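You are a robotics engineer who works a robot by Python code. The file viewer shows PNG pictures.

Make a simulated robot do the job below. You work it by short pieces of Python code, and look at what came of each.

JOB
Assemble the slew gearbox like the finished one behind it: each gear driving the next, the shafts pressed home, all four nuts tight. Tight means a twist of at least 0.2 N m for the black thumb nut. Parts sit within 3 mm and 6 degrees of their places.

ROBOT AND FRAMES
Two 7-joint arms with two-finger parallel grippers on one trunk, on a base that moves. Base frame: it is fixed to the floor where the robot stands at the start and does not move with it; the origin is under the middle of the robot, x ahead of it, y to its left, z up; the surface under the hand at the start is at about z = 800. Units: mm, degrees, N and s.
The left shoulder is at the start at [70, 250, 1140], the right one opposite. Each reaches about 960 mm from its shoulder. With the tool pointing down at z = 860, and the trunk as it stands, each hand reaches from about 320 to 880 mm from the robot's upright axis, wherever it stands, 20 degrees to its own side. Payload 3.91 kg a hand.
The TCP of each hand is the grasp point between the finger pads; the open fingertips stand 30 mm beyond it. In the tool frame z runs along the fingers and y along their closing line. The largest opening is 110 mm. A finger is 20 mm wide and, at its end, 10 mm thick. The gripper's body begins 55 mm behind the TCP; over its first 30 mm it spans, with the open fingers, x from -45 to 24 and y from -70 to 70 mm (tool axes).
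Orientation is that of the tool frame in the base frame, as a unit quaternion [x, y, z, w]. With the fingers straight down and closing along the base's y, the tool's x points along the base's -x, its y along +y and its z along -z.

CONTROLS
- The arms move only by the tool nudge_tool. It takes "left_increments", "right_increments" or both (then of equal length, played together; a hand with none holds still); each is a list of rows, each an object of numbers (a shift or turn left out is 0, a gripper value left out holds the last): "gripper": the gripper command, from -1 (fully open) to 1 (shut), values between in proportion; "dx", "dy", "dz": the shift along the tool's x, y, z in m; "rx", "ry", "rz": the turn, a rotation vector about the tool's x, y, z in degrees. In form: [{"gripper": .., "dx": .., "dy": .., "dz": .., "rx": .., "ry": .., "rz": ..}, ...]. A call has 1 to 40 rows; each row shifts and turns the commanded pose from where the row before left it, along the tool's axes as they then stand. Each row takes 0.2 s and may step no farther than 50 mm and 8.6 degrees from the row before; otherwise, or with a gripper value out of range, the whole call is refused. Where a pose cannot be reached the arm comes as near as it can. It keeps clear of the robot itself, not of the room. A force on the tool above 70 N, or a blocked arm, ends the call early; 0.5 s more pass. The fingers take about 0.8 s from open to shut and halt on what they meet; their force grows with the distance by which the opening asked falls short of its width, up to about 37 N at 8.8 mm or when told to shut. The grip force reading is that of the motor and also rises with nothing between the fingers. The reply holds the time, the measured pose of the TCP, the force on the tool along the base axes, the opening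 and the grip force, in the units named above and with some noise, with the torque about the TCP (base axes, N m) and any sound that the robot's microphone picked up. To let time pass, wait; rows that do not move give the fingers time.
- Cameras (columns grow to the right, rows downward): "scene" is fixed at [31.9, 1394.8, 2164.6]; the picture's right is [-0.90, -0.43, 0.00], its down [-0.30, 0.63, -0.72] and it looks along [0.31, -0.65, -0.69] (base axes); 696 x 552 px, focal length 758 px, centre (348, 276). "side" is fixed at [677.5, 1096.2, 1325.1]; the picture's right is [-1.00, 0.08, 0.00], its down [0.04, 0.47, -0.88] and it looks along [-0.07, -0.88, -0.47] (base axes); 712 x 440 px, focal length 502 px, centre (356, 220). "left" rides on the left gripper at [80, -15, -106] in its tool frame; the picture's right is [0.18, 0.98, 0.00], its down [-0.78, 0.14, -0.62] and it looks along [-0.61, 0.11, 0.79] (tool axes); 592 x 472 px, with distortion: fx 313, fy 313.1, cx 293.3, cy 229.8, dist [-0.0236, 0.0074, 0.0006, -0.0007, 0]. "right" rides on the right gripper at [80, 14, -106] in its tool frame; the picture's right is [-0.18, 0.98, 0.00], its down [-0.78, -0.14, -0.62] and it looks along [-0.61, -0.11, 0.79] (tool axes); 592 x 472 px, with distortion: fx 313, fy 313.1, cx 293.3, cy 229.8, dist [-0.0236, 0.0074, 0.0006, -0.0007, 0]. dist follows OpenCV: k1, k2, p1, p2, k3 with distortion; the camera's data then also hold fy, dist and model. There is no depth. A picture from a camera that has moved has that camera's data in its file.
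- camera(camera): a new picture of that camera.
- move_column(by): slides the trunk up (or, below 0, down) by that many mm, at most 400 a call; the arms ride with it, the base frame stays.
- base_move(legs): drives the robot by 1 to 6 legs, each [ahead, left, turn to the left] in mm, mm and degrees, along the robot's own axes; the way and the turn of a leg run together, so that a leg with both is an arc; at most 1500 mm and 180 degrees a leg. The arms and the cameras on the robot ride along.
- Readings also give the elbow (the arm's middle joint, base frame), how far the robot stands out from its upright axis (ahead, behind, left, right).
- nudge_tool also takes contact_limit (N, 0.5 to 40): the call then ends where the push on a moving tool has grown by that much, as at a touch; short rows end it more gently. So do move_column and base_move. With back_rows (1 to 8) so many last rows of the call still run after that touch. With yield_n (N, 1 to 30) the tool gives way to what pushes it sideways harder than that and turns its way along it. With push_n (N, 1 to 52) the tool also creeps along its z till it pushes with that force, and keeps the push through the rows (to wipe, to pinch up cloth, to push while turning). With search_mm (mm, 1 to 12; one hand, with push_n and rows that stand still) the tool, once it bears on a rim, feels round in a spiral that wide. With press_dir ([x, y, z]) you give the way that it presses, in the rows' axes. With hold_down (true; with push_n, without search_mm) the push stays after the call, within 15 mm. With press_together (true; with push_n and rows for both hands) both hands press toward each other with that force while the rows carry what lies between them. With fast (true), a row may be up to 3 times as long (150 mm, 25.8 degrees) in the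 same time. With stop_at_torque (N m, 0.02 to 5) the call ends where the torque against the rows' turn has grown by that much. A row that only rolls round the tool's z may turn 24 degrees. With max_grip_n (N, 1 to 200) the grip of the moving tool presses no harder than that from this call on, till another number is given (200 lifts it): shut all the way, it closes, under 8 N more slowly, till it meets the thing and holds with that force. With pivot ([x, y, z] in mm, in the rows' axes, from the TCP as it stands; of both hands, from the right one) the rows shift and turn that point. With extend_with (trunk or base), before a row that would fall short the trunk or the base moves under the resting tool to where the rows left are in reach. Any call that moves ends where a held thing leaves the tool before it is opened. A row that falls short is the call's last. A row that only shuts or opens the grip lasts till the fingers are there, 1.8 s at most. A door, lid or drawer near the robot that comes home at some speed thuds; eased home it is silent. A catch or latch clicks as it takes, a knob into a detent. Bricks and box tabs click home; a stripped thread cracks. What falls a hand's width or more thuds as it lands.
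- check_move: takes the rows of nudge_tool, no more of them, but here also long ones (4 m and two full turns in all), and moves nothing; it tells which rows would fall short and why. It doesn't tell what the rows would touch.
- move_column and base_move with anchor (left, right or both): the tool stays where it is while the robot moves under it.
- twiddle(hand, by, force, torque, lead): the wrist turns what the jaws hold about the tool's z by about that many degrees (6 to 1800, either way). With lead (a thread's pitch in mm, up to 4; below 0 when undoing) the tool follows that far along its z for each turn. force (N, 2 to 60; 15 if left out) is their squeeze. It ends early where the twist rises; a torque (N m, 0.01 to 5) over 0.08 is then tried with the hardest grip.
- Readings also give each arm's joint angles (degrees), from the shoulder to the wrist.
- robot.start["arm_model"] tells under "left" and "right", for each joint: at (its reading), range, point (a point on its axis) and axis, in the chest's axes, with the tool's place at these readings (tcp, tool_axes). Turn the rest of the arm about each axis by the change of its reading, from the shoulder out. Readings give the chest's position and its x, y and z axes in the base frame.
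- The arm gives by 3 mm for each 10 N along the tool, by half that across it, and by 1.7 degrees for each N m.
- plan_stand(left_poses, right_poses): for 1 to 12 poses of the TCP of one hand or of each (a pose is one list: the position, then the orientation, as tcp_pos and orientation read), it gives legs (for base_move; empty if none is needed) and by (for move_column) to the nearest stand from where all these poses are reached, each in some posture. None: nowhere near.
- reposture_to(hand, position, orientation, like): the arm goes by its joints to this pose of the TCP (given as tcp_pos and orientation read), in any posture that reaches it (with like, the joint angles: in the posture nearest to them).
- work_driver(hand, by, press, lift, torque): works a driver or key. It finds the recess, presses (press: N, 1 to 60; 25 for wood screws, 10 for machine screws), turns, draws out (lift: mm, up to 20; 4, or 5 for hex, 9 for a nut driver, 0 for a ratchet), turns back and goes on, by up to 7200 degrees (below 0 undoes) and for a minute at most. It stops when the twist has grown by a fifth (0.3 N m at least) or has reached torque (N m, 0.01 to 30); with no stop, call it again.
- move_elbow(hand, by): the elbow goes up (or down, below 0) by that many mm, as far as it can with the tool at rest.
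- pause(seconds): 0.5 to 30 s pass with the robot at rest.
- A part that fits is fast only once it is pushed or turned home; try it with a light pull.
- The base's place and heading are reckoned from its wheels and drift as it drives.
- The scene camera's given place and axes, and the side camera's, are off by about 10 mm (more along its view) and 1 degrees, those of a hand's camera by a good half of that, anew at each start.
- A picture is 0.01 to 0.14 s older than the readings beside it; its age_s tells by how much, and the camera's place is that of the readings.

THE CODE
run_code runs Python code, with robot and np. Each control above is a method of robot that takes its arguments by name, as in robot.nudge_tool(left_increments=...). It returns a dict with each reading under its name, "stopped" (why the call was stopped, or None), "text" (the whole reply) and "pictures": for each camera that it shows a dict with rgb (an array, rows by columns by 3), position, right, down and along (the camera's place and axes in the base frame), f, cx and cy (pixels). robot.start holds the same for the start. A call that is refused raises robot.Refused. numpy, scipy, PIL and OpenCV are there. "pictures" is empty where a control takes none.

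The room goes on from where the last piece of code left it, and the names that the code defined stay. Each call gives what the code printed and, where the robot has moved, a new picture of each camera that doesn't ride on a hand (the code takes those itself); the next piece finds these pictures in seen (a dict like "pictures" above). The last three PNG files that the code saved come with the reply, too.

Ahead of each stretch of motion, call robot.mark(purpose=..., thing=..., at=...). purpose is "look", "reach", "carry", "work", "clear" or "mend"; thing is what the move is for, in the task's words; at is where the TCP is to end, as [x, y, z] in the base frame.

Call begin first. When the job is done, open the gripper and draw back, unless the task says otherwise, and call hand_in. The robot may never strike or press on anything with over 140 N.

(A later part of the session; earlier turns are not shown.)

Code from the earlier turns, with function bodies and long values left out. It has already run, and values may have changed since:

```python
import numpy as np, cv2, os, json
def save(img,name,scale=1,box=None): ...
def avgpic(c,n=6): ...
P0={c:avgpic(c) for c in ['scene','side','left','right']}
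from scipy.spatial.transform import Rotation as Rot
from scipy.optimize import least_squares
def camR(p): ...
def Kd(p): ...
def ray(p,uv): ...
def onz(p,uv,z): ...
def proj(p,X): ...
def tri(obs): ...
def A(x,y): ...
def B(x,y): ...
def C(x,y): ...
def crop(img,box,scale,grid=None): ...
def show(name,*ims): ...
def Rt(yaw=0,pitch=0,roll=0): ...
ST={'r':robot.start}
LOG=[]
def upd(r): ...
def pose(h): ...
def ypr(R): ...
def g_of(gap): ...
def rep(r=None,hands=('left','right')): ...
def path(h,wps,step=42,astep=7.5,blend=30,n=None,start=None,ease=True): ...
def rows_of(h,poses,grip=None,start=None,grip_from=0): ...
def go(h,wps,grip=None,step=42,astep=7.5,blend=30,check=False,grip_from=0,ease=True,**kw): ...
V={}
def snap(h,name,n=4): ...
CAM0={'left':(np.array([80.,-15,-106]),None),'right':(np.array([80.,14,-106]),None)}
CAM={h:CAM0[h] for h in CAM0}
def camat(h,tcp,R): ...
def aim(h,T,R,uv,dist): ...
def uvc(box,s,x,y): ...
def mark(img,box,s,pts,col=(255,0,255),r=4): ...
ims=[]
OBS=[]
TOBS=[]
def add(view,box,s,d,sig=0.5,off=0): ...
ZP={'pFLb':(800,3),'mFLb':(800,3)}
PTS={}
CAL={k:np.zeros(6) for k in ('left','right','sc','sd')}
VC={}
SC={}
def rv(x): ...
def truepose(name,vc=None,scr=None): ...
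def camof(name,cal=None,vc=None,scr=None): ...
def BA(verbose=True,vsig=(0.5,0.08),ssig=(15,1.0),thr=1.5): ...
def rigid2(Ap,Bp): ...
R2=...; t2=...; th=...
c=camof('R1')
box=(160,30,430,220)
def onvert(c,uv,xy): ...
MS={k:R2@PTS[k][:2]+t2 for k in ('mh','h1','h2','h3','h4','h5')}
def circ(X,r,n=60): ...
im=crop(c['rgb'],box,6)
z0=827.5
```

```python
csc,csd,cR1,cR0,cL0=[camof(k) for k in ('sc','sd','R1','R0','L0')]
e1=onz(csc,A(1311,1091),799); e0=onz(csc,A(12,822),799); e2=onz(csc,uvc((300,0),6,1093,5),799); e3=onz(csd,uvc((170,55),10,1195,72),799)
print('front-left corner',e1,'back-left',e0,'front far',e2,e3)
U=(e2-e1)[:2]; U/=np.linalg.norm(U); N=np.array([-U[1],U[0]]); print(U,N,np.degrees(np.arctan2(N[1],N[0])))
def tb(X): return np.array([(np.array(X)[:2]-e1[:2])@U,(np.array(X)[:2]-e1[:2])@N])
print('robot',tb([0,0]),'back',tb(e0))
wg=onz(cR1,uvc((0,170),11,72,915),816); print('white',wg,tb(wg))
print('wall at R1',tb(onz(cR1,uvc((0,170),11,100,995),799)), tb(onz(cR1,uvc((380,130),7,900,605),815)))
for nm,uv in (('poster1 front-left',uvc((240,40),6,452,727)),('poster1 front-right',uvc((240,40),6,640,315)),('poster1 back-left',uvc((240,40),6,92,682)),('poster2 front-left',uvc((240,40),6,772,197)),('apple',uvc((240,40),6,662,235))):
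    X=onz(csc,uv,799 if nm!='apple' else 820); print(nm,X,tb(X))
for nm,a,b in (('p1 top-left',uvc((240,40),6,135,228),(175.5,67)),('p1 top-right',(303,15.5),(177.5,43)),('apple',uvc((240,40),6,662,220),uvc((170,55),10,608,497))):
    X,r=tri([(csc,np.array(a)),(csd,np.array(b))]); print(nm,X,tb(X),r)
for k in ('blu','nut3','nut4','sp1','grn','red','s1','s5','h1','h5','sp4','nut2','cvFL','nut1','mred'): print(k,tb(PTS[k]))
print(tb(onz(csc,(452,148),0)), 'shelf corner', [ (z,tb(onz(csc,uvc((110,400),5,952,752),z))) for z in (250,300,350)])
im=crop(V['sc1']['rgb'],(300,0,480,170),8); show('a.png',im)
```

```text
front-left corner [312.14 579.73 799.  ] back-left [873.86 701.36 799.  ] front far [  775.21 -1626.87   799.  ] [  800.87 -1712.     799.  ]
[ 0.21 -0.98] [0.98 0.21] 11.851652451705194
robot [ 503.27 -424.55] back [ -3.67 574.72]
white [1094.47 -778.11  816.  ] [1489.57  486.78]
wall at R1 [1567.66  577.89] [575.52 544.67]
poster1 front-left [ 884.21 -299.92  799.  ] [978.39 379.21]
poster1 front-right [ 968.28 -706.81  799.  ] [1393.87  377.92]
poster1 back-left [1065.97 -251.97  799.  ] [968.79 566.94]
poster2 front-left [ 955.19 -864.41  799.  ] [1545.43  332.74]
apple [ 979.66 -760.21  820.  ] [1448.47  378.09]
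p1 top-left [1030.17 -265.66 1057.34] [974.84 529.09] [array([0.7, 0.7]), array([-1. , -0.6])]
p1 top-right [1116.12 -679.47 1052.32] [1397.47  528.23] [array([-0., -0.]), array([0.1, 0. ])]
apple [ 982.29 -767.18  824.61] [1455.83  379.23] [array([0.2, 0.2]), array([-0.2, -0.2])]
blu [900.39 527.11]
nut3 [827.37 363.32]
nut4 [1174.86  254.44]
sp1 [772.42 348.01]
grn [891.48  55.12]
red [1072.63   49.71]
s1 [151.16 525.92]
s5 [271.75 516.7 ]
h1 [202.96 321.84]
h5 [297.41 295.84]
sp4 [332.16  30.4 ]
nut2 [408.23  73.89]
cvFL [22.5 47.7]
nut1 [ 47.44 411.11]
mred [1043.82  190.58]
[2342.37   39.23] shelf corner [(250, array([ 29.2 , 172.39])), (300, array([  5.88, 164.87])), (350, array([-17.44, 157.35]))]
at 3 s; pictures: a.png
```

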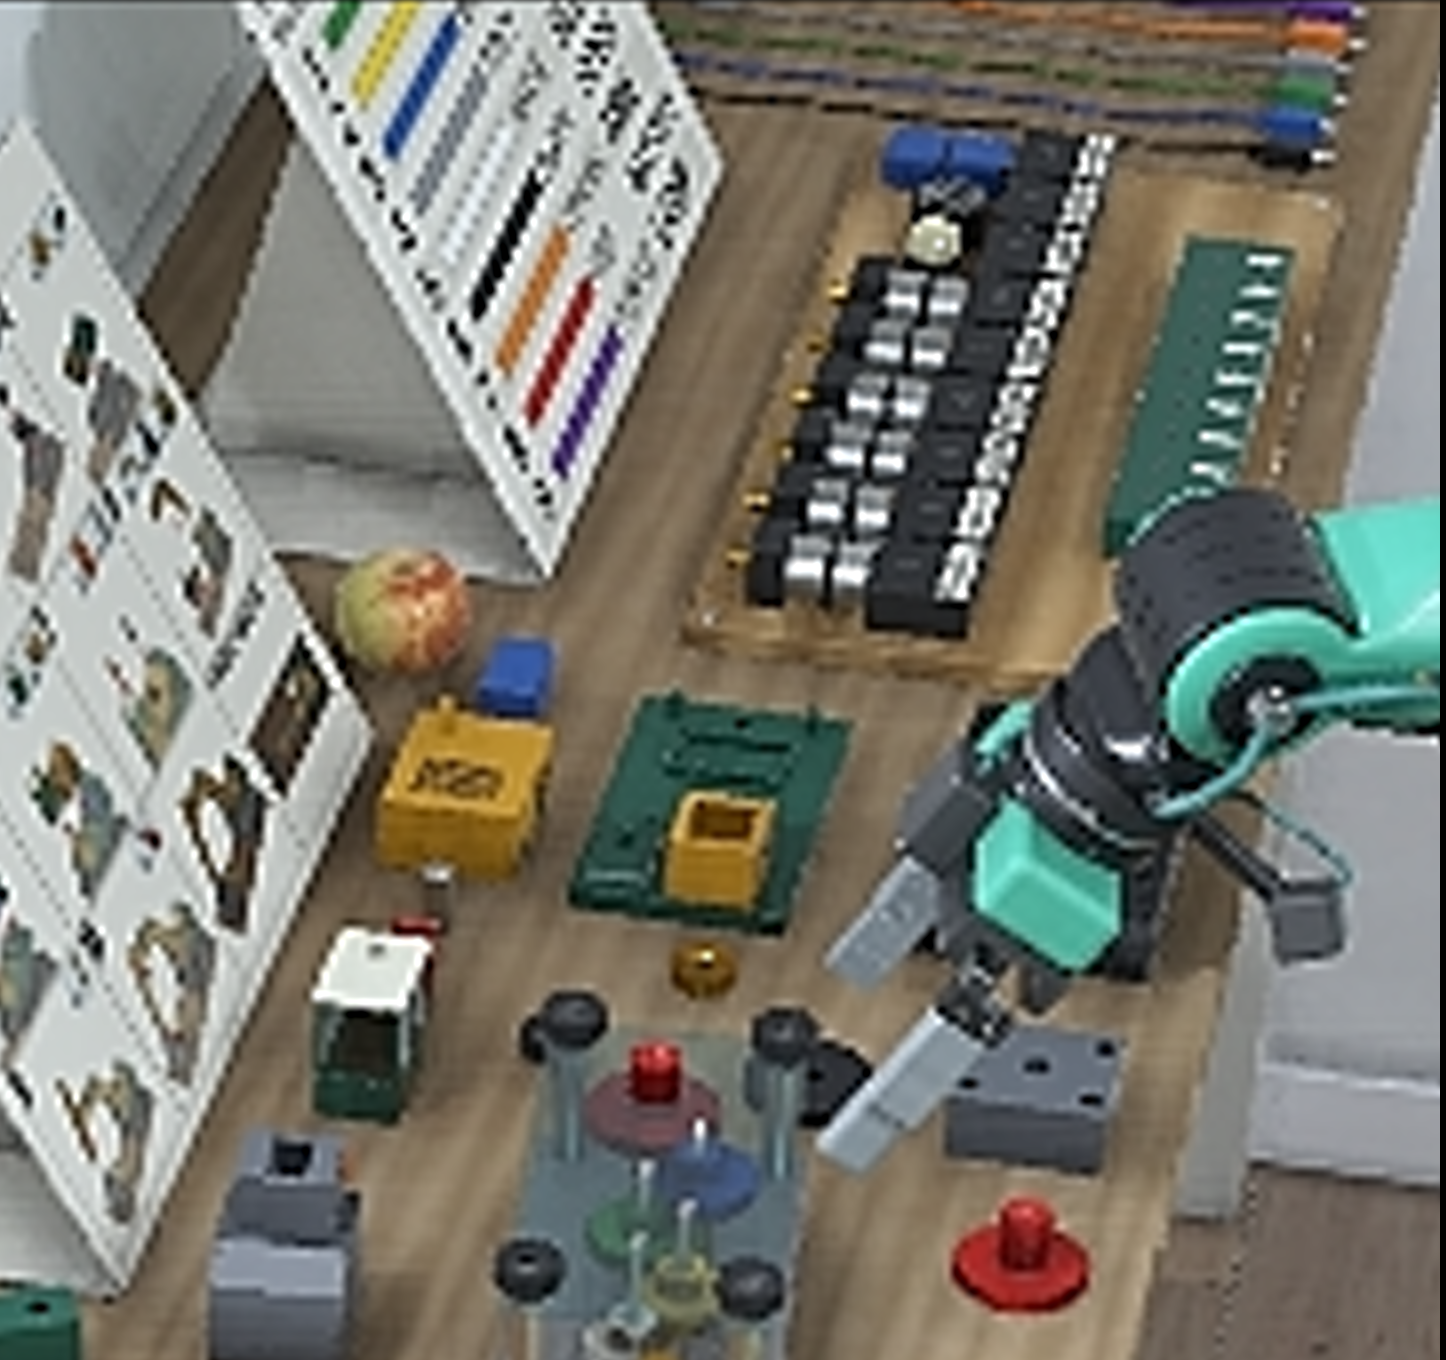

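```python
for nm in ('R0','R1'):
    p=V[nm]; print(p['R'].T@(p['position']-p['tcp']),np.degrees(Rot.from_matrix(camR(p)@p['R']@CAM0['right'][1].T).as_rotvec()))
print('wall base',tb(onz(cL0,(410,139),0)),tb(onz(cL0,(470,139),0)))
AM=robot.start['arm_model']
def fk(h,q,chest=None,axes=None):
    m=AM[h]; R=np.eye(3); t=np.zeros(3); pts=[]
    for i in range(7):
        p0=np.array(m['point'][i]); pts.append(R@p0+t)
        a=np.array(m['axis'][i]); Ri=Rot.from_rotvec(a/np.linalg.norm(a)*np.radians(q[i]-m['at'][i])).as_matrix()
        t=R@(p0-Ri@p0)+t; R=R@Ri
    tcp=R@np.array(m['tcp'])+t; Rr=R@np.array(m['tool_axes']).T
    C=np.array(ST['r']['chest position']) if chest is None else chest; Ax=np.array(ST['r']['chest axes']).T if axes is None else axes
    return Ax@tcp+C,Ax@Rr,np.array(pts)@Ax.T+C
for h in ('left','right'):
    a,b,c=fk(h,ST['r'][h+'_joint angles']); print(a,pose(h)[0],ypr(b),c[3],c[5])
print(ST['r']['chest position'],ST['r']['chest axes'],ST['r']['stands out'])
im=V['sc1']['rgb'].copy(); box=(400,100,696,552); im=crop(im,box,2.5)
for z in (0,250,300): mark(im,box,2.5,proj(csc,circ([2,-1,z],290,40)),{0:(255,0,0),250:(255,255,0),300:(255,0,255)}[z],2)
show('a.png',im)
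```

```text
[  79.01   14.   -105.64] [-0.  0. -0.]
[  77.28   12.37 -104.39] [ 0.1   0.04 -0.18]
wall base [-297.38  572.51] [-528.97  576.91]
[ 513.03  488.24 1060.72] [ 515.8  491.6 1059.7] [-0.04  0.09 -0.02] [ 204.35  623.44 1095.97] [ 512.71  488.35 1250.73]
[ 613.48 -386.55  956.65] [ 615.2 -385.2  954.6] [19.99 33.19  0.12] [ 206.42 -626.08 1109.9 ] [ 515.89 -422.46 1115.68]
[3.9, 0.5, 1141.3] [[1.0, 0.0, -0.0031], [0.0, 1.0, -0.0002], [0.0031, 0.0002, 1.0]] [662.0, 290.0, 703.0, 701.0]
at 3 s; pictures: a.png
```

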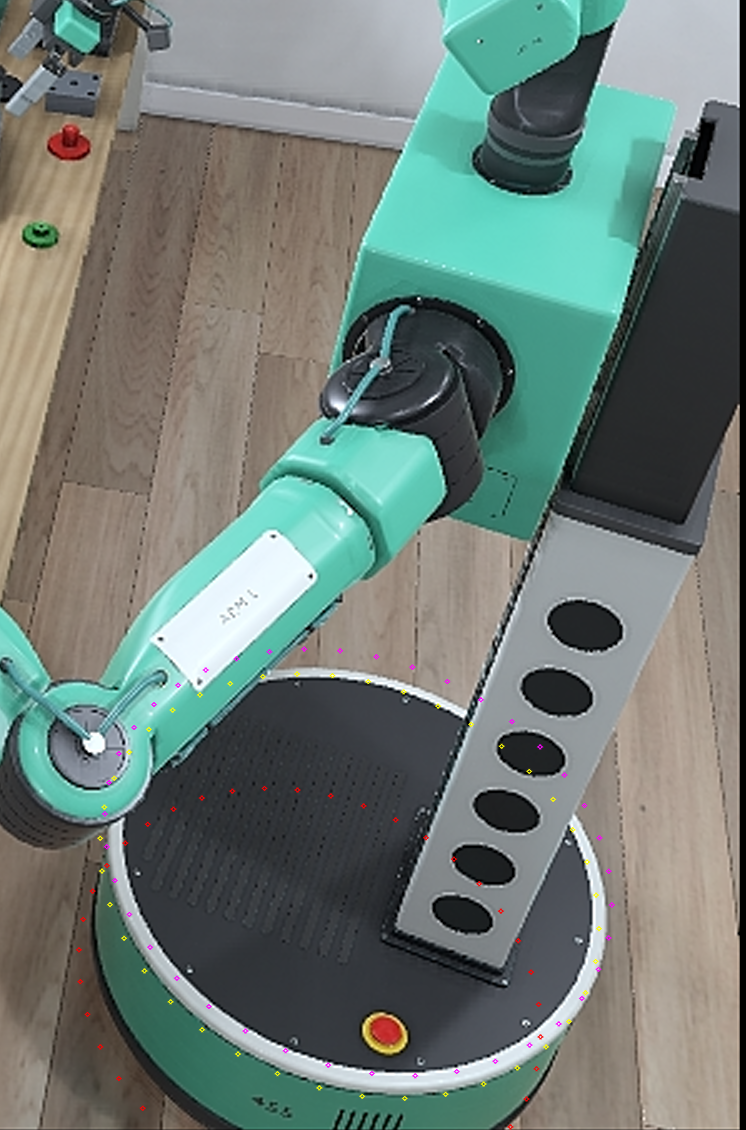

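```python
p=snap('left','L0b',6)
print(p['position']-V['L0']['position'], p['tcp']-V['L0']['tcp'])
print(p['R'].T@(p['position']-p['tcp']),np.degrees(Rot.from_matrix(camR(p)@camR(V['L0']).T).as_rotvec()))
g0=cv2.cvtColor(V['L0']['rgb'],cv2.COLOR_RGB2GRAY); g1=cv2.cvtColor(p['rgb'],cv2.COLOR_RGB2GRAY)
pts=np.array([[343,126],[292,101],[242,207],[226,193],[333,221],[354,247],[232,30],[407,25],[104,301],[202,312],[497,344]],np.float32)
q,stt,err=cv2.calcOpticalFlowPyrLK(g0,g1,pts,None,winSize=(15,15),maxLevel=1)
print((q-pts).T)
X=np.array([PTS[k] for k in ('yel','mot','h1','h2','sp3','nut1','cvBR','cvBL')])
print((proj(p,X)-proj(V['L0'],X)).T)
for i in range(3):
    p=robot.camera(camera='right')['pictures']['right']; print(p['position'],p['age_s'])
print(V['R1']['position'], ST['r']['right_orientation'])
```

```text
[-0.9 -0.2 -0.2] [0.3 0.7 1.2]
[  80.    -16.11 -104.57] [ 0.03 -0.06  0.03]
[[ 0.61  0.66  0.63  0.63  0.62  0.48  0.93  0.47 -0.01 -0.    0.  ]
 [-0.02 -0.08 -0.05 -0.11  0.03 -0.08  0.36 -0.35  0.   -0.    0.01]]
[[-0.32 -0.25 -0.26 -0.25 -0.36 -0.39 -0.16 -0.37]
 [ 0.77  0.86  0.52  0.54  0.53  0.45  0.91  1.14]]
[ 496.8 -415.6 1000.2] 0.052
[ 496.8 -415.6 1000.2] 0.052
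[ 496.8 -415.6 1000.2] 0.052
[ 496.8 -415.6 1000.2] [-0.168, 0.944, 0.05, 0.279]
at 3 s; pictures: none, as the robot has not moved
```

```python
for h,t in (('left',[79.6,-14.8,-105.7]),('right',[79.6,14.2,-105.7])):
    old=CAM0[h][0]; CAM0[h]=(np.array(t),CAM0[h][1]); CAL[h][:3]+=old-CAM0[h][0]
def fuse(p):
    t,M=CAM0[p['hand']]; U_,S_,Vt=np.linalg.svd(camR(p).T@M); R2=U_@Vt
    p['tcp_r'],p['R_r']=p['tcp'],p['R']
    p['R']=Rot.from_matrix([R2,p['R']]).mean(weights=[1.3,1]).as_matrix()
    p['tcp']=0.5*(p['tcp']+np.array(p['position'])-p['R']@t)
for k in ('L0','R0','R1','L0b'): fuse(V[k]); V[k]['stand']=0
STAND=[0]; EST={}
def snap(h,name,n=4):
    p=avgpic(h,n); EST.pop(h,None); p['tcp'],p['R']=pose(h); p['hand']=h; p['gap']=ST['r'][h+'_finger_gap']; p['base']=ST['r']['robot x, y, heading']; p['stand']=STAND[0]; fuse(p); V[name]=p
    EST[h]=(p['tcp'],p['R']); return p
def upd(r):
    if 'left_tcp_pos' in r: ST['r']=r; LOG.append({k:v for k,v in r.items() if k!='pictures'}); EST.clear()
    return r
def pose(h):
    if h in EST: return EST[h]
    r=ST['r']; return np.array(r[h+'_tcp_pos'],float),Rot.from_quat(r[h+'_orientation']).as_matrix()
def go2(wl,wr,gl=None,gr=None,step=42,astep=7.5,blend=30,check=False,**kw):
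    n=max(len(path('left',wl,step,astep,blend)),len(path('right',wr,step,astep,blend)))
    a=rows_of('left',path('left',wl,step,astep,blend,n=n),gl); b=rows_of('right',path('right',wr,step,astep,blend,n=n),gr)
    while len(a)<len(b): a.append({'dx':0.})
    while len(b)<len(a): b.append({'dx':0.})
    if check: print(robot.check_move(left_increments=a[:40],right_increments=b[:40])['text']); return
    while a:
        r=upd(robot.nudge_tool(left_increments=a[:40],right_increments=b[:40],**kw)); a=a[40:]; b=b[40:]
        if r['stopped']: break
    return r
def fromtb(u,n,z): return np.r_[e1[:2]+u*U+n*N,z]
BA(False)
Rs=Rt(18,28); ps=fromtb(1020,-125,850); print(ps)
pm=np.r_[PTS['mot'][:2],915]
go2([(pm,Rt(0))],[(ps+[60,10,90],Rt(19,30)),(ps,Rs)],g_of(45),g_of(110),blend=60,check=True)
```

```text
[ 399.3 -444.2  850. ]
every row is in reach
at 3 s; pictures: scene, side
```

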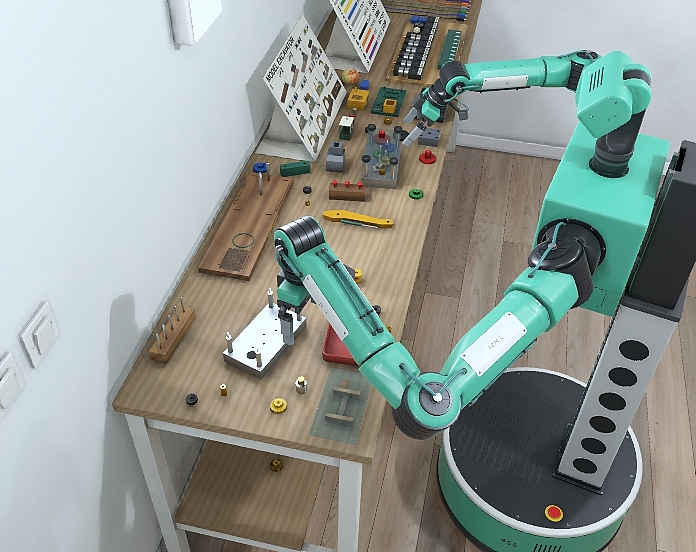

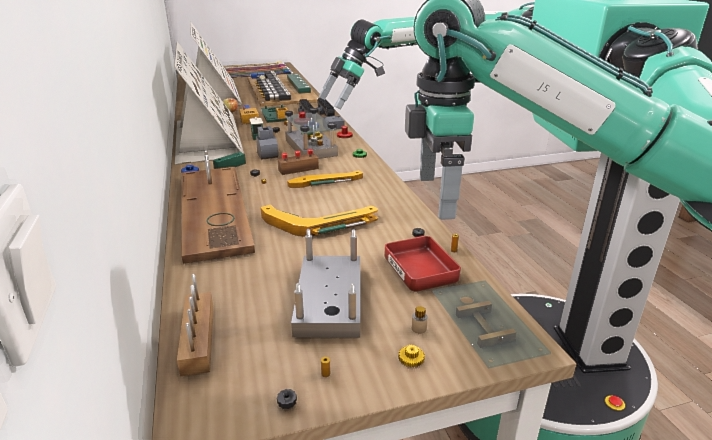

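```python
robot.mark(purpose='look',thing='missing spacer, on the lower shelf',at=ps.tolist())
r=go('right',[(ps+[60,10,90],Rt(19,30)),(ps,Rs)],blend=60); rep(r,['right'])
p=snap('right','R2',10)
show('a.png',np.clip(crop(p['rgb'],(0,0,592,300),2.7)[::-1,::-1]*1.3,0,255).astype(np.uint8))
```

```text
t 5.6 stopped: None
  right [402.6, -442.3, 849.8] ypr [17.73 28.39  0.26] F [-0.2, -0.4, 0.3] T [-0.01, 0.0, -0.03] gap 110.1 gf 0.0 q [63.4, 100.8, -89.4, 132.3, -115.9, 41.1, -156.5] elb [19.4, -646.6, 1159.6]
  | right joints allow a turn about the tool's z of: [330.0, -10.0]
  | robot x, y, heading: [2.2, -1.1, 0.1]
at 6 s; pictures: scene, side, a.png
```

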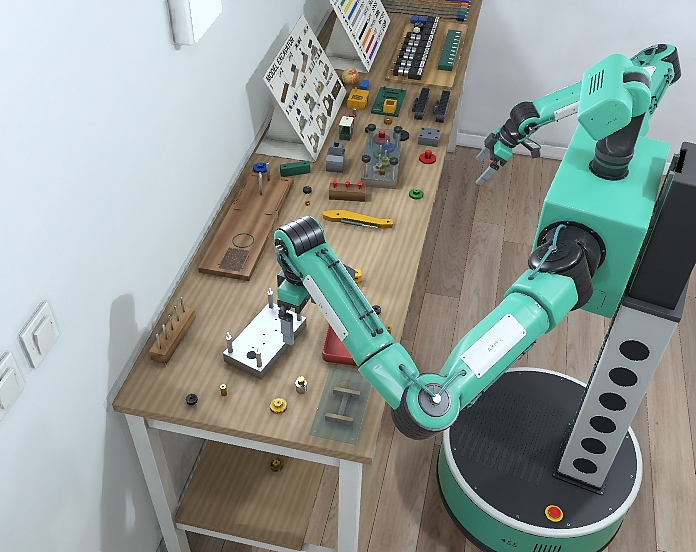

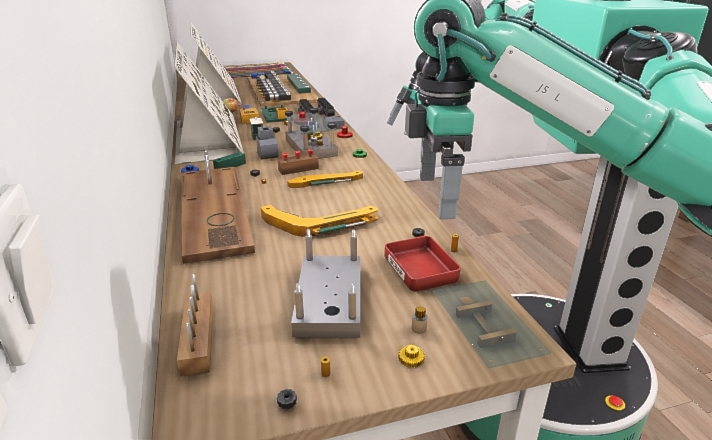

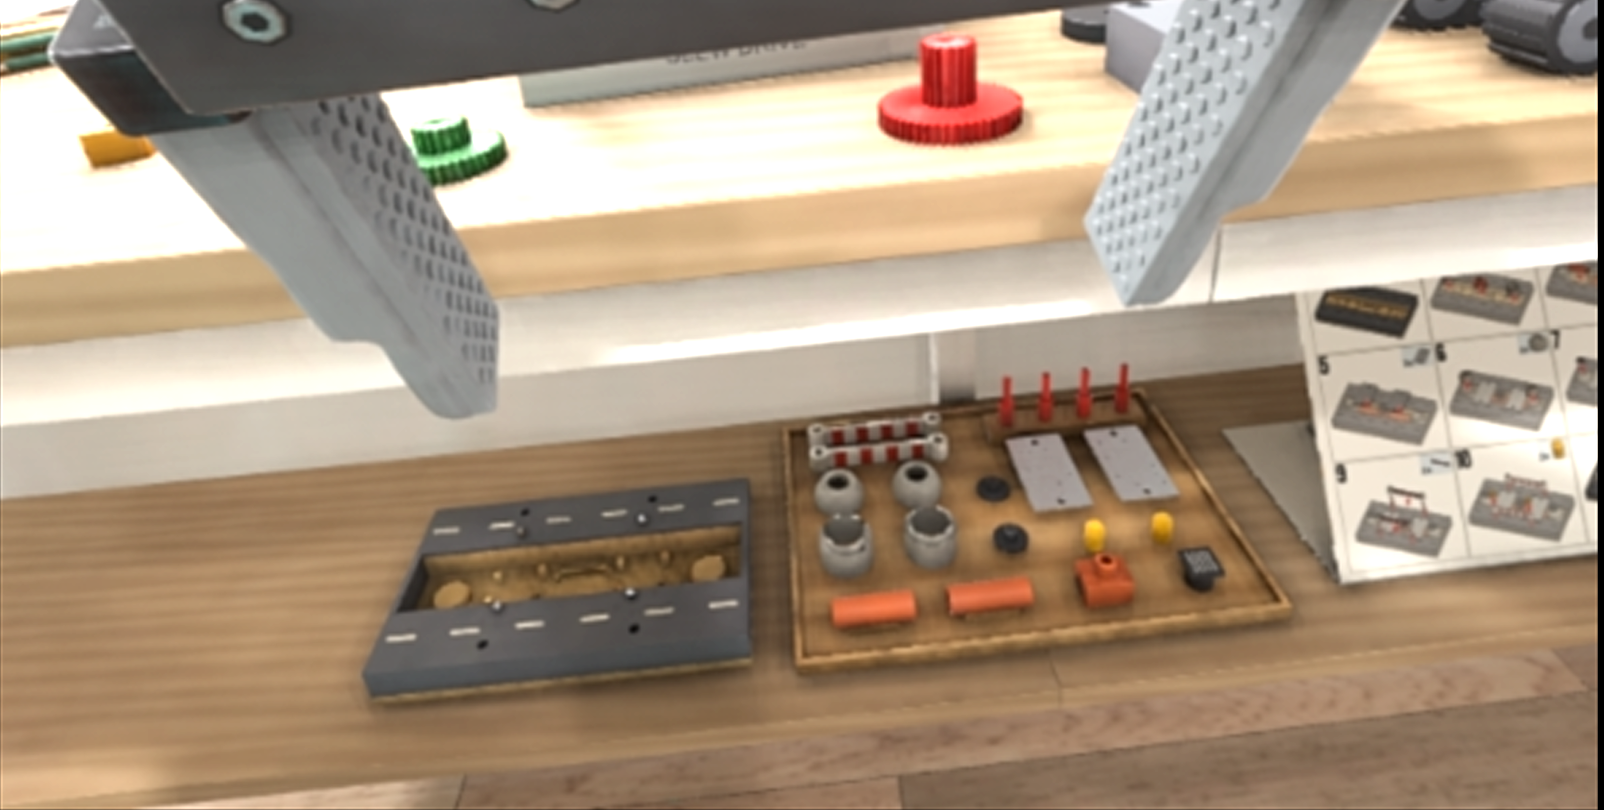

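```python
c=camof('R2'); print([tb(onz(c,uv,270)) for uv in ((590,20),(590,110),(2,70),(2,150))])
robot.mark(purpose='reach',thing='motor',at=[*PTS['mot'][:2].round(1).tolist(),858])
r=go('left',[(pm,Rt(0))],g_of(45)); rep(r,['left'])
p=snap('left','L1',6)
c=camof('L1'); box=(0,0,592,300); im=crop(p['rgb'],box,2.7)
mark(im,box,2.7,proj(c,[PTS[k] for k in ('mot','yel','h1','h2','h3','h4','h5','mh','pFLt','pFLb','stFL','sp3','nut1','cvBL','cvBR')]))
show('a.png',im)
```

```text
[array([334.52, 231.85]), array([ 92.77, 528.2 ]), array([1618.18,  199.51]), array([1839.92,  436.3 ])]
t 7.8 stopped: None
  left [524.5, 485.4, 914.5] ypr [ 0. -0.  0.] F [-0.5, -0.5, 0.3] T [0.03, 0.0, -0.01] gap 45.6 gf 0.2 q [54.8, 73.5, -52.2, 103.0, 81.7, -95.6, 25.9] elb [185.1, 630.7, 1071.9]
  | left joints allow a turn about the tool's z of: [190.0, -140.0]
  | robot x, y, heading: [2.2, -1.1, 0.1]
at 8 s; pictures: scene, side, a.png
```

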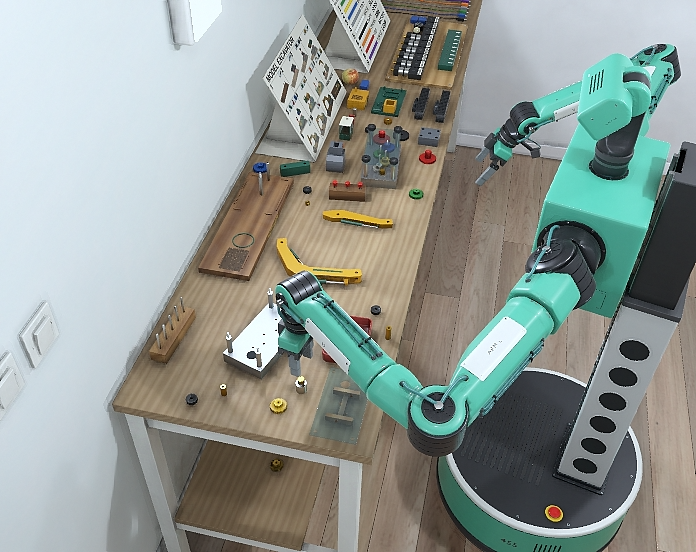

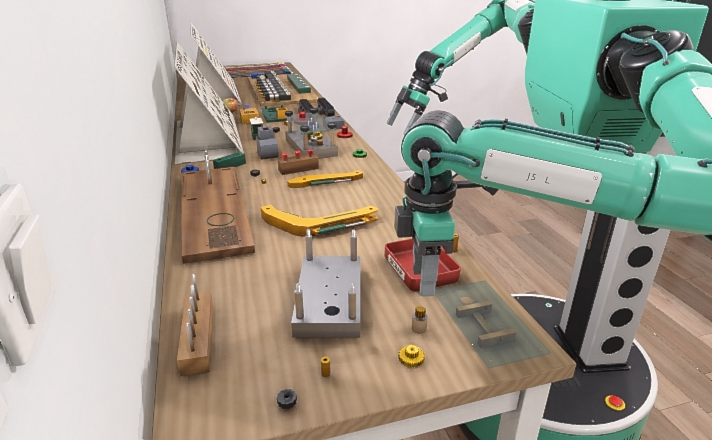

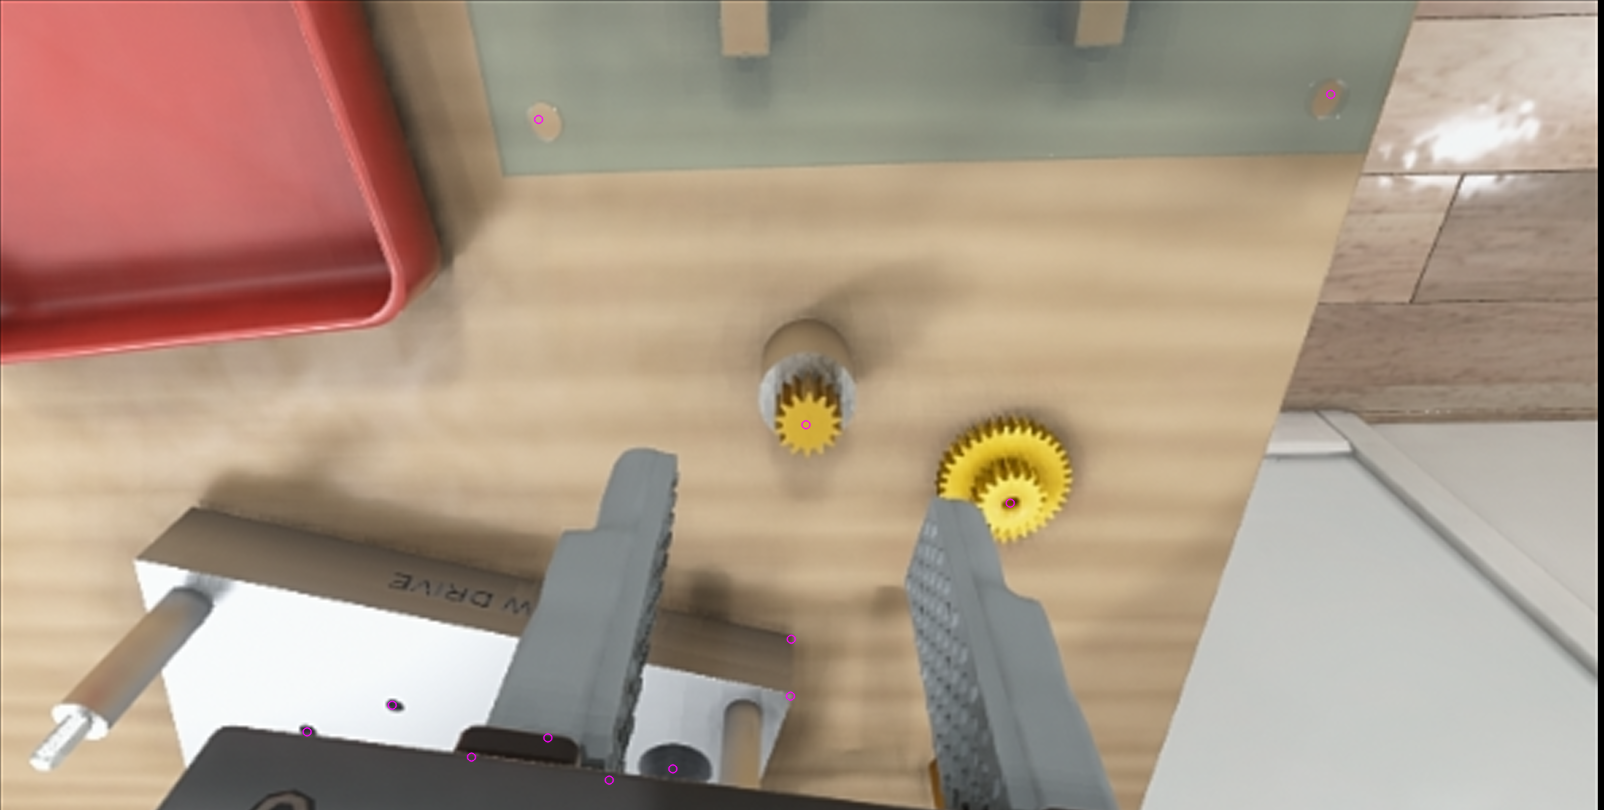

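```python
from scipy.ndimage import map_coordinates, gaussian_filter
def samp(c,X,order=3):
    uv=proj(c,X.reshape(-1,3)); im=c['rgb'].astype(np.float32)
    out=cv2.remap(im,uv[:,0].astype(np.float32).reshape(X.shape[:2]),uv[:,1].astype(np.float32).reshape(X.shape[:2]),cv2.INTER_CUBIC if order==3 else cv2.INTER_LINEAR,borderMode=cv2.BORDER_REPLICATE)
    return out
def ortho(c,X,half=20,res=10):
    # picture up = +x, picture right = -y
    g=(np.arange(int(2*half*res))+.5)/res-half; a,b=np.meshgrid(g,g)
    W=np.stack([X[0]-b,X[1]-a,np.full_like(a,X[2])],-1)
    return np.clip(samp(c,W),0,255).astype(np.uint8)
def odraw(im,X,half,res,circs,col=(255,0,255),n=24):
    for Y,r in circs:
        for q in list(circ(Y,r,n))+[np.array(Y)]:
            cv2.circle(im,(int(round(((X[1]-q[1]+half)*res-.5)*8)),int(round(((X[0]-q[0]+half)*res-.5)*8))),10,col,-1,cv2.LINE_AA,3)
    return im
def opt(X,half,res,x,y): return np.array([X[0]-((y+.5)/res-half),X[1]-((x+.5)/res-half),X[2]])
def polar(c,X,rs,n=360):
    a=np.linspace(0,2*np.pi,n,endpoint=False)
    W=np.stack([X[0]+np.outer(rs,np.cos(a)),X[1]+np.outer(rs,np.sin(a)),np.full((len(rs),n),X[2])],-1); return samp(c,W)
def fitcirc(c,X,r,w=1.5,mask=None,fixr=False,sign=0,feat=None,it=3):
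    X=np.array(X,float); n=90; a=np.linspace(0,2*np.pi,n,endpoint=False)
    m=np.ones(n,bool) if mask is None else mask(np.degrees(a))
    for _ in range(it):
        rs=r+np.linspace(-w,w,41); Pm=polar(c,X,rs,n)
        if feat is None: G=np.linalg.norm(np.gradient(Pm,axis=0),axis=2) if sign==0 else sign*np.gradient(Pm.mean(2),axis=0)
        else: G=np.gradient(feat(Pm),axis=0); G=np.abs(G) if sign==0 else sign*G
        G=gaussian_filter(G,(1.5,0)); i=G.argmax(0); wt=np.clip(G.max(0),0,np.median(G.max(0)[m]))
        Gw=np.clip(G-0.6*G.max(0),0,None)*(np.abs(np.arange(41)[:,None]-i)<=8); e=(Gw*rs[:,None]).sum(0)/(Gw.sum(0)+1e-9); ok=m&(Gw.sum(0)>0)
        f=lambda x:((x[0]*np.cos(a)+x[1]*np.sin(a)+(r if fixr else x[2])-e)*wt/wt[m].max())[ok]
        s=least_squares(f,[0,0,r],loss='cauchy',f_scale=0.12); X[:2]+=s.x[:2]; r=r if fixr else s.x[2]
    return X,r,float(np.median(np.abs(s.fun)))
def teeth(c,X,r,lo=10,hi=60,mask=None,feat=lambda P:P.mean(2)):
    Pm=feat(polar(c,X,np.array([r-.3,r,r+.3]),720)).mean(0); a=np.linspace(0,2*np.pi,720,endpoint=False)
    Pm=Pm-gaussian_filter(Pm,25,mode='wrap')
    if mask is not None: Pm=Pm*mask(np.degrees(a))
    F=np.array([(Pm*np.exp(1j*k*a)).mean() for k in range(lo,hi+1)]); k=np.abs(F).argmax()
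    return k+lo,np.degrees(np.angle(F[k]))/(k+lo),np.abs(F[k])
def fitgear(c,X,r,N,mask=None,feat=lambda P:P.mean(2)):
    from scipy.optimize import minimize
    a=np.linspace(0,2*np.pi,720,endpoint=False); m=1. if mask is None else mask(np.degrees(a))
    def F(d):
        Pm=feat(polar(c,np.array(X)+[d[0],d[1],0],np.array([r-.4,r,r+.4]),720)).mean(0); Pm=Pm-gaussian_filter(Pm,720/N,mode='wrap'); Pm=np.tanh(Pm/20)*m
        return (Pm*np.exp(1j*N*a)).mean()
    best=max(((abs(F([x,y])),x,y) for x in np.arange(-1.5,1.6,.5) for y in np.arange(-1.5,1.6,.5)))
    s=minimize(lambda d:-abs(F(d)),best[1:],method='Nelder-Mead',options=dict(xatol=.01,fatol=1e-5,initial_simplex=np.array(best[1:])+np.array([[0,0],[.3,0],[0,.3]])))
    return np.array(X)+[s.x[0],s.x[1],0],np.degrees(np.angle(F(s.x)))/N,abs(F(s.x))
def setobs(view,k,X,sig=0.25):
    OBS[:]=[o for o in OBS if not (o[0]==view and o[1]==k)]; OBS.append((view,k,proj(camof(view),X)[0],sig))
add('L1',(0,0),2.7,dict(mot=(808,425),yel=(1011,503),cvBR=(545,122),cvBL=(1328,99),pFRt=(135,561),pFRb=(194,508),pFLb=(794,636),pFLt=(792,695),h4=(394,706),stFR=(43,758)),0.4)
add('L0',(90,0),5,dict(pFRb=(235,657)),0.5)
for sy,a,b in ((1,(935,498),(905,578)),): 
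    TOBS.append(('L1','L1',np.array([10,sy*45.6/2,30]),np.array(uvc((0,0),2.7,*a)),0.7)); TOBS.append(('L1','L1',np.array([-10,sy*45.6/2,30]),np.array(uvc((0,0),2.7,*b)),0.7))
BA()
ims=[]
for v in ('L0','L1'):
    c=camof(v)
    print(v,'motor',teeth(c,PTS['mot'],7),'ypin',teeth(c,PTS['yel'],9),'ywheel',teeth(c,PTS['yel']-[0,0,9],18,20))
    ims.append(odraw(ortho(c,PTS['mot'],16,12),PTS['mot'],16,12,[(PTS['mot'],8)])); X=PTS['yel']-[0,0,9]; ims.append(odraw(ortho(c,X,22,9),X,22,9,[(X,19)]))
show('a.png',*ims); print(PTS['mot'],PTS['yel'],PTS['pFLb'],PTS['pFRb'],PTS['pFLt'])
```

```text
cost 53.0 n 400
{'left': array([ 1.99, -0.46,  1.43,  0.44,  0.24,  0.24]), 'right': array([-4.4 ,  1.34,  4.27,  0.43,  0.16,  0.09]), 'sc': array([-12.37,   3.44,  -9.86,   0.01,  -1.16,   0.5 ]), 'sd': array([ 0.16, -1.22, -5.21, -0.22, -0.28,  0.16])}
{}
L0 motor (np.int64(14), np.float64(9.340914708943231), np.float64(8.719720898043773)) ypin (np.int64(18), np.float64(1.2230194453773349), np.float64(8.561518391532035)) ywheel (np.int64(36), np.float64(-1.94429881411481), np.float64(11.663455219965396))
L1 motor (np.int64(14), np.float64(9.643284969414855), np.float64(17.61707430087112)) ypin (np.int64(18), np.float64(1.3780477955509143), np.float64(11.618498444471065)) ywheel (np.int64(36), np.float64(-1.8995458911445837), np.float64(16.898101950275514))
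[526.11 488.46 837.67] [549.35 550.68 814.64] [620.24 501.9  799.54] [603.35 314.1  800.04] [620.05 501.63 828.08]
at 8 s; pictures: a.png
```

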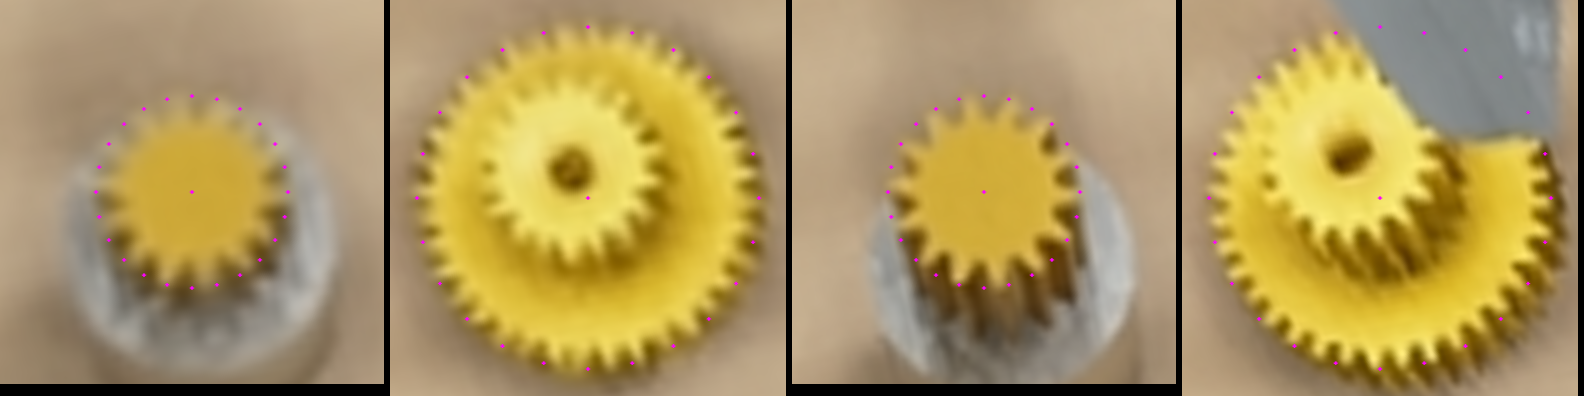

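```python
for v in ('L0','L1'):
    c=camof(v); X,ph,q=fitgear(c,PTS['mot'],7,14); print(v,X,ph,q); setobs(v,'mot',X,0.2)
    X,ph,q=fitgear(c,PTS['yel'],9,18); print(v,X,ph,q); setobs(v,'yel',X,0.25)
BA(False); c=camof('L1'); M0=PTS['mot']; print(M0)
blue=lambda P:P[...,2]-P[...,0]
for z in (822,824,826): print('body top',z,fitcirc(c,[M0[0],M0[1],z],11,feat=blue,sign=-1,mask=lambda a:(a>70)&(a<310)))
for z in (798,800,802): print('body bot',z,fitcirc(c,[M0[0],M0[1],z],11,sign=1,mask=lambda a:(a>130)&(a<245),fixr=True))
for z in (804,806,808): print('ywheel',z,fitgear(camof('L0'),[*PTS['yel'][:2],z],18,36),PTS['yel'])
for z in (826,828): print('mh',fitcirc(camof('L0'),[*PTS['mh'][:2],z],11.3,sign=1))
ims=[]
for z in (824,799):
    X=np.r_[M0[:2],z]; ims.append(odraw(ortho(c,X,18,14),X,18,14,[(X,11)]))
show('a.png',*ims)
```

```text
L0 [526.23 488.41 837.67] 9.166974143912046 0.327219223847637
L0 [549.77 550.87 814.64] 0.9429357954537685 0.36785804433792185
L1 [526.23 488.39 837.67] 9.377912572887736 0.4783728414873939
L1 [549.76 550.97 814.64] 1.4295960610149643 0.40517118295937105
[526.21 488.39 837.71]
body top 822 (array([526.68, 488.39, 822.  ]), np.float64(11.989026686146676), 0.0672042477982821)
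body top 824 (array([525.83, 488.2 , 824.  ]), np.float64(11.862545836713634), 0.05324049002950131)
body top 826 (array([524.96, 488.04, 826.  ]), np.float64(11.737142853011312), 0.05180739179077974)
body bot 798 (array([525.56, 488.37, 798.  ]), 11, 0.08697359092667689)
body bot 800 (array([524.92, 488.22, 800.  ]), 11, 0.07172259942600512)
body bot 802 (array([524.27, 488.02, 802.  ]), 11, 0.07125150202698016)
ywheel 804 (array([550.12, 551.08, 804.  ]), np.float64(-1.946820101257825), np.float64(0.41521994558775155)) [549.63 550.84 814.94]
ywheel 806 (array([549.48, 550.67, 806.  ]), np.float64(-1.957697443925151), np.float64(0.41806196915123556)) [549.63 550.84 814.94]
ywheel 808 (array([548.8 , 550.25, 808.  ]), np.float64(-1.9660183684820547), np.float64(0.419089654535057)) [549.63 550.84 814.94]
mh (array([662.17, 468.84, 826.  ]), np.float64(12.321884124162917), 0.0965156858799611)
mh (array([660.84, 468.9 , 828.  ]), np.float64(12.259553676833262), 0.09507747736023764)
at 8 s; pictures: a.png
```

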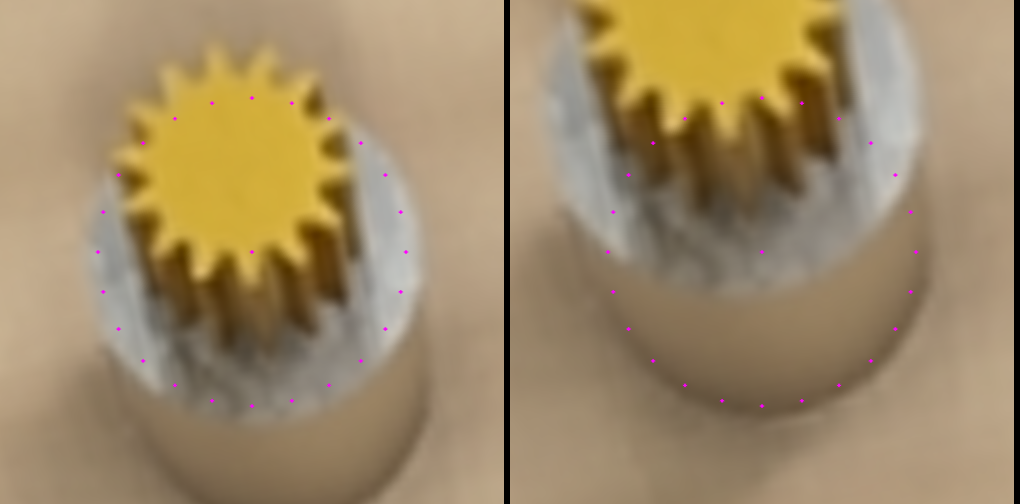

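```python
def upd(r,keep=()):
    if 'left_tcp_pos' in r:
        ST['r']=r; LOG.append({k:v for k,v in r.items() if k!='pictures'})
        for h in list(EST):
            if h not in keep: EST.pop(h)
    return r
OTHER={'left':'right','right':'left'}
def run(h,poses,grip=None,grip_from=0,pre=(),post=(),**kw):
    rows=list(pre)+rows_of(h,poses,grip,grip_from=grip_from)+list(post); last=poses[-1] if poses else pose(h)
    while rows:
        r=upd(robot.nudge_tool(**{h+'_increments':rows[:40]},**kw),keep=(OTHER[h],)); rows=rows[40:]
        if r['stopped']: break
    if not r['stopped'] and not any(k in kw for k in ('push_n','yield_n')): EST[h]=last
    return r
def go(h,wps,grip=None,step=42,astep=7.5,blend=30,check=False,grip_from=0,ease=True,pre=(),post=(),**kw):
    ps_=path(h,wps,step,astep,blend,ease=ease)
    if check: print(robot.check_move(**{h+'_increments':rows_of(h,ps_,grip)[:40]})['text']); return
    return run(h,ps_,grip,grip_from,pre,post,**kw)
def G(gap): return {'gripper':g_of(gap)}
SHUT={'gripper':1.0}
def snap(h,name,n=4):
    p=avgpic(h,n); p['dr']=EST.pop(h,None); p['tcp'],p['R']=pose(h); p['hand']=h; p['gap']=ST['r'][h+'_finger_gap']; p['base']=ST['r']['robot x, y, heading']; p['stand']=STAND[0]; fuse(p); V[name]=p
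    VC.pop(name,None); EST[h]=truepose(name)
    if p['dr'] is not None: print(name,'reading - reckoned',EST[h][0]-p['dr'][0],np.degrees(Rot.from_matrix(EST[h][1]@p['dr'][1].T).as_rotvec()))
    return p
EST['left']=truepose('L1')
tg=np.r_[M0[:2],857]
robot.mark(purpose='reach',thing='motor',at=tg.round(1).tolist())
r=go('left',[(tg+[0,0,25],Rt(0)),(tg,Rt(0))],g_of(30),step=25,blend=10,post=[SHUT]); rep(r,['left'])
p=snap('left','L2',6)
c=camof('L2'); box=(150,60,450,300); im=crop(p['rgb'],box,4)
mark(im,box,4,proj(c,[PTS[k] for k in ('mot','yel','pFLt','pFLb')]))
show('a.png',im)
```

```text
t 9.6 stopped: None
  left [527.8, 488.6, 857.3] ypr [ 0.   -0.11  0.11] F [0.2, -0.2, 0.6] T [0.01, 0.03, 0.02] gap 11.6 gf 36.8 q [49.7, 72.6, -54.2, 101.2, 78.3, -89.0, 25.0] elb [182.1, 627.6, 1060.1]
  | left joints allow a turn about the tool's z of: [190.0, -150.0]
  | robot x, y, heading: [2.2, -1.1, 0.1]
L2 reading - reckoned [ 1.01  1.28 -0.02] [ 0.06  0.04 -0.05]
at 10 s; pictures: scene, side, a.png
```

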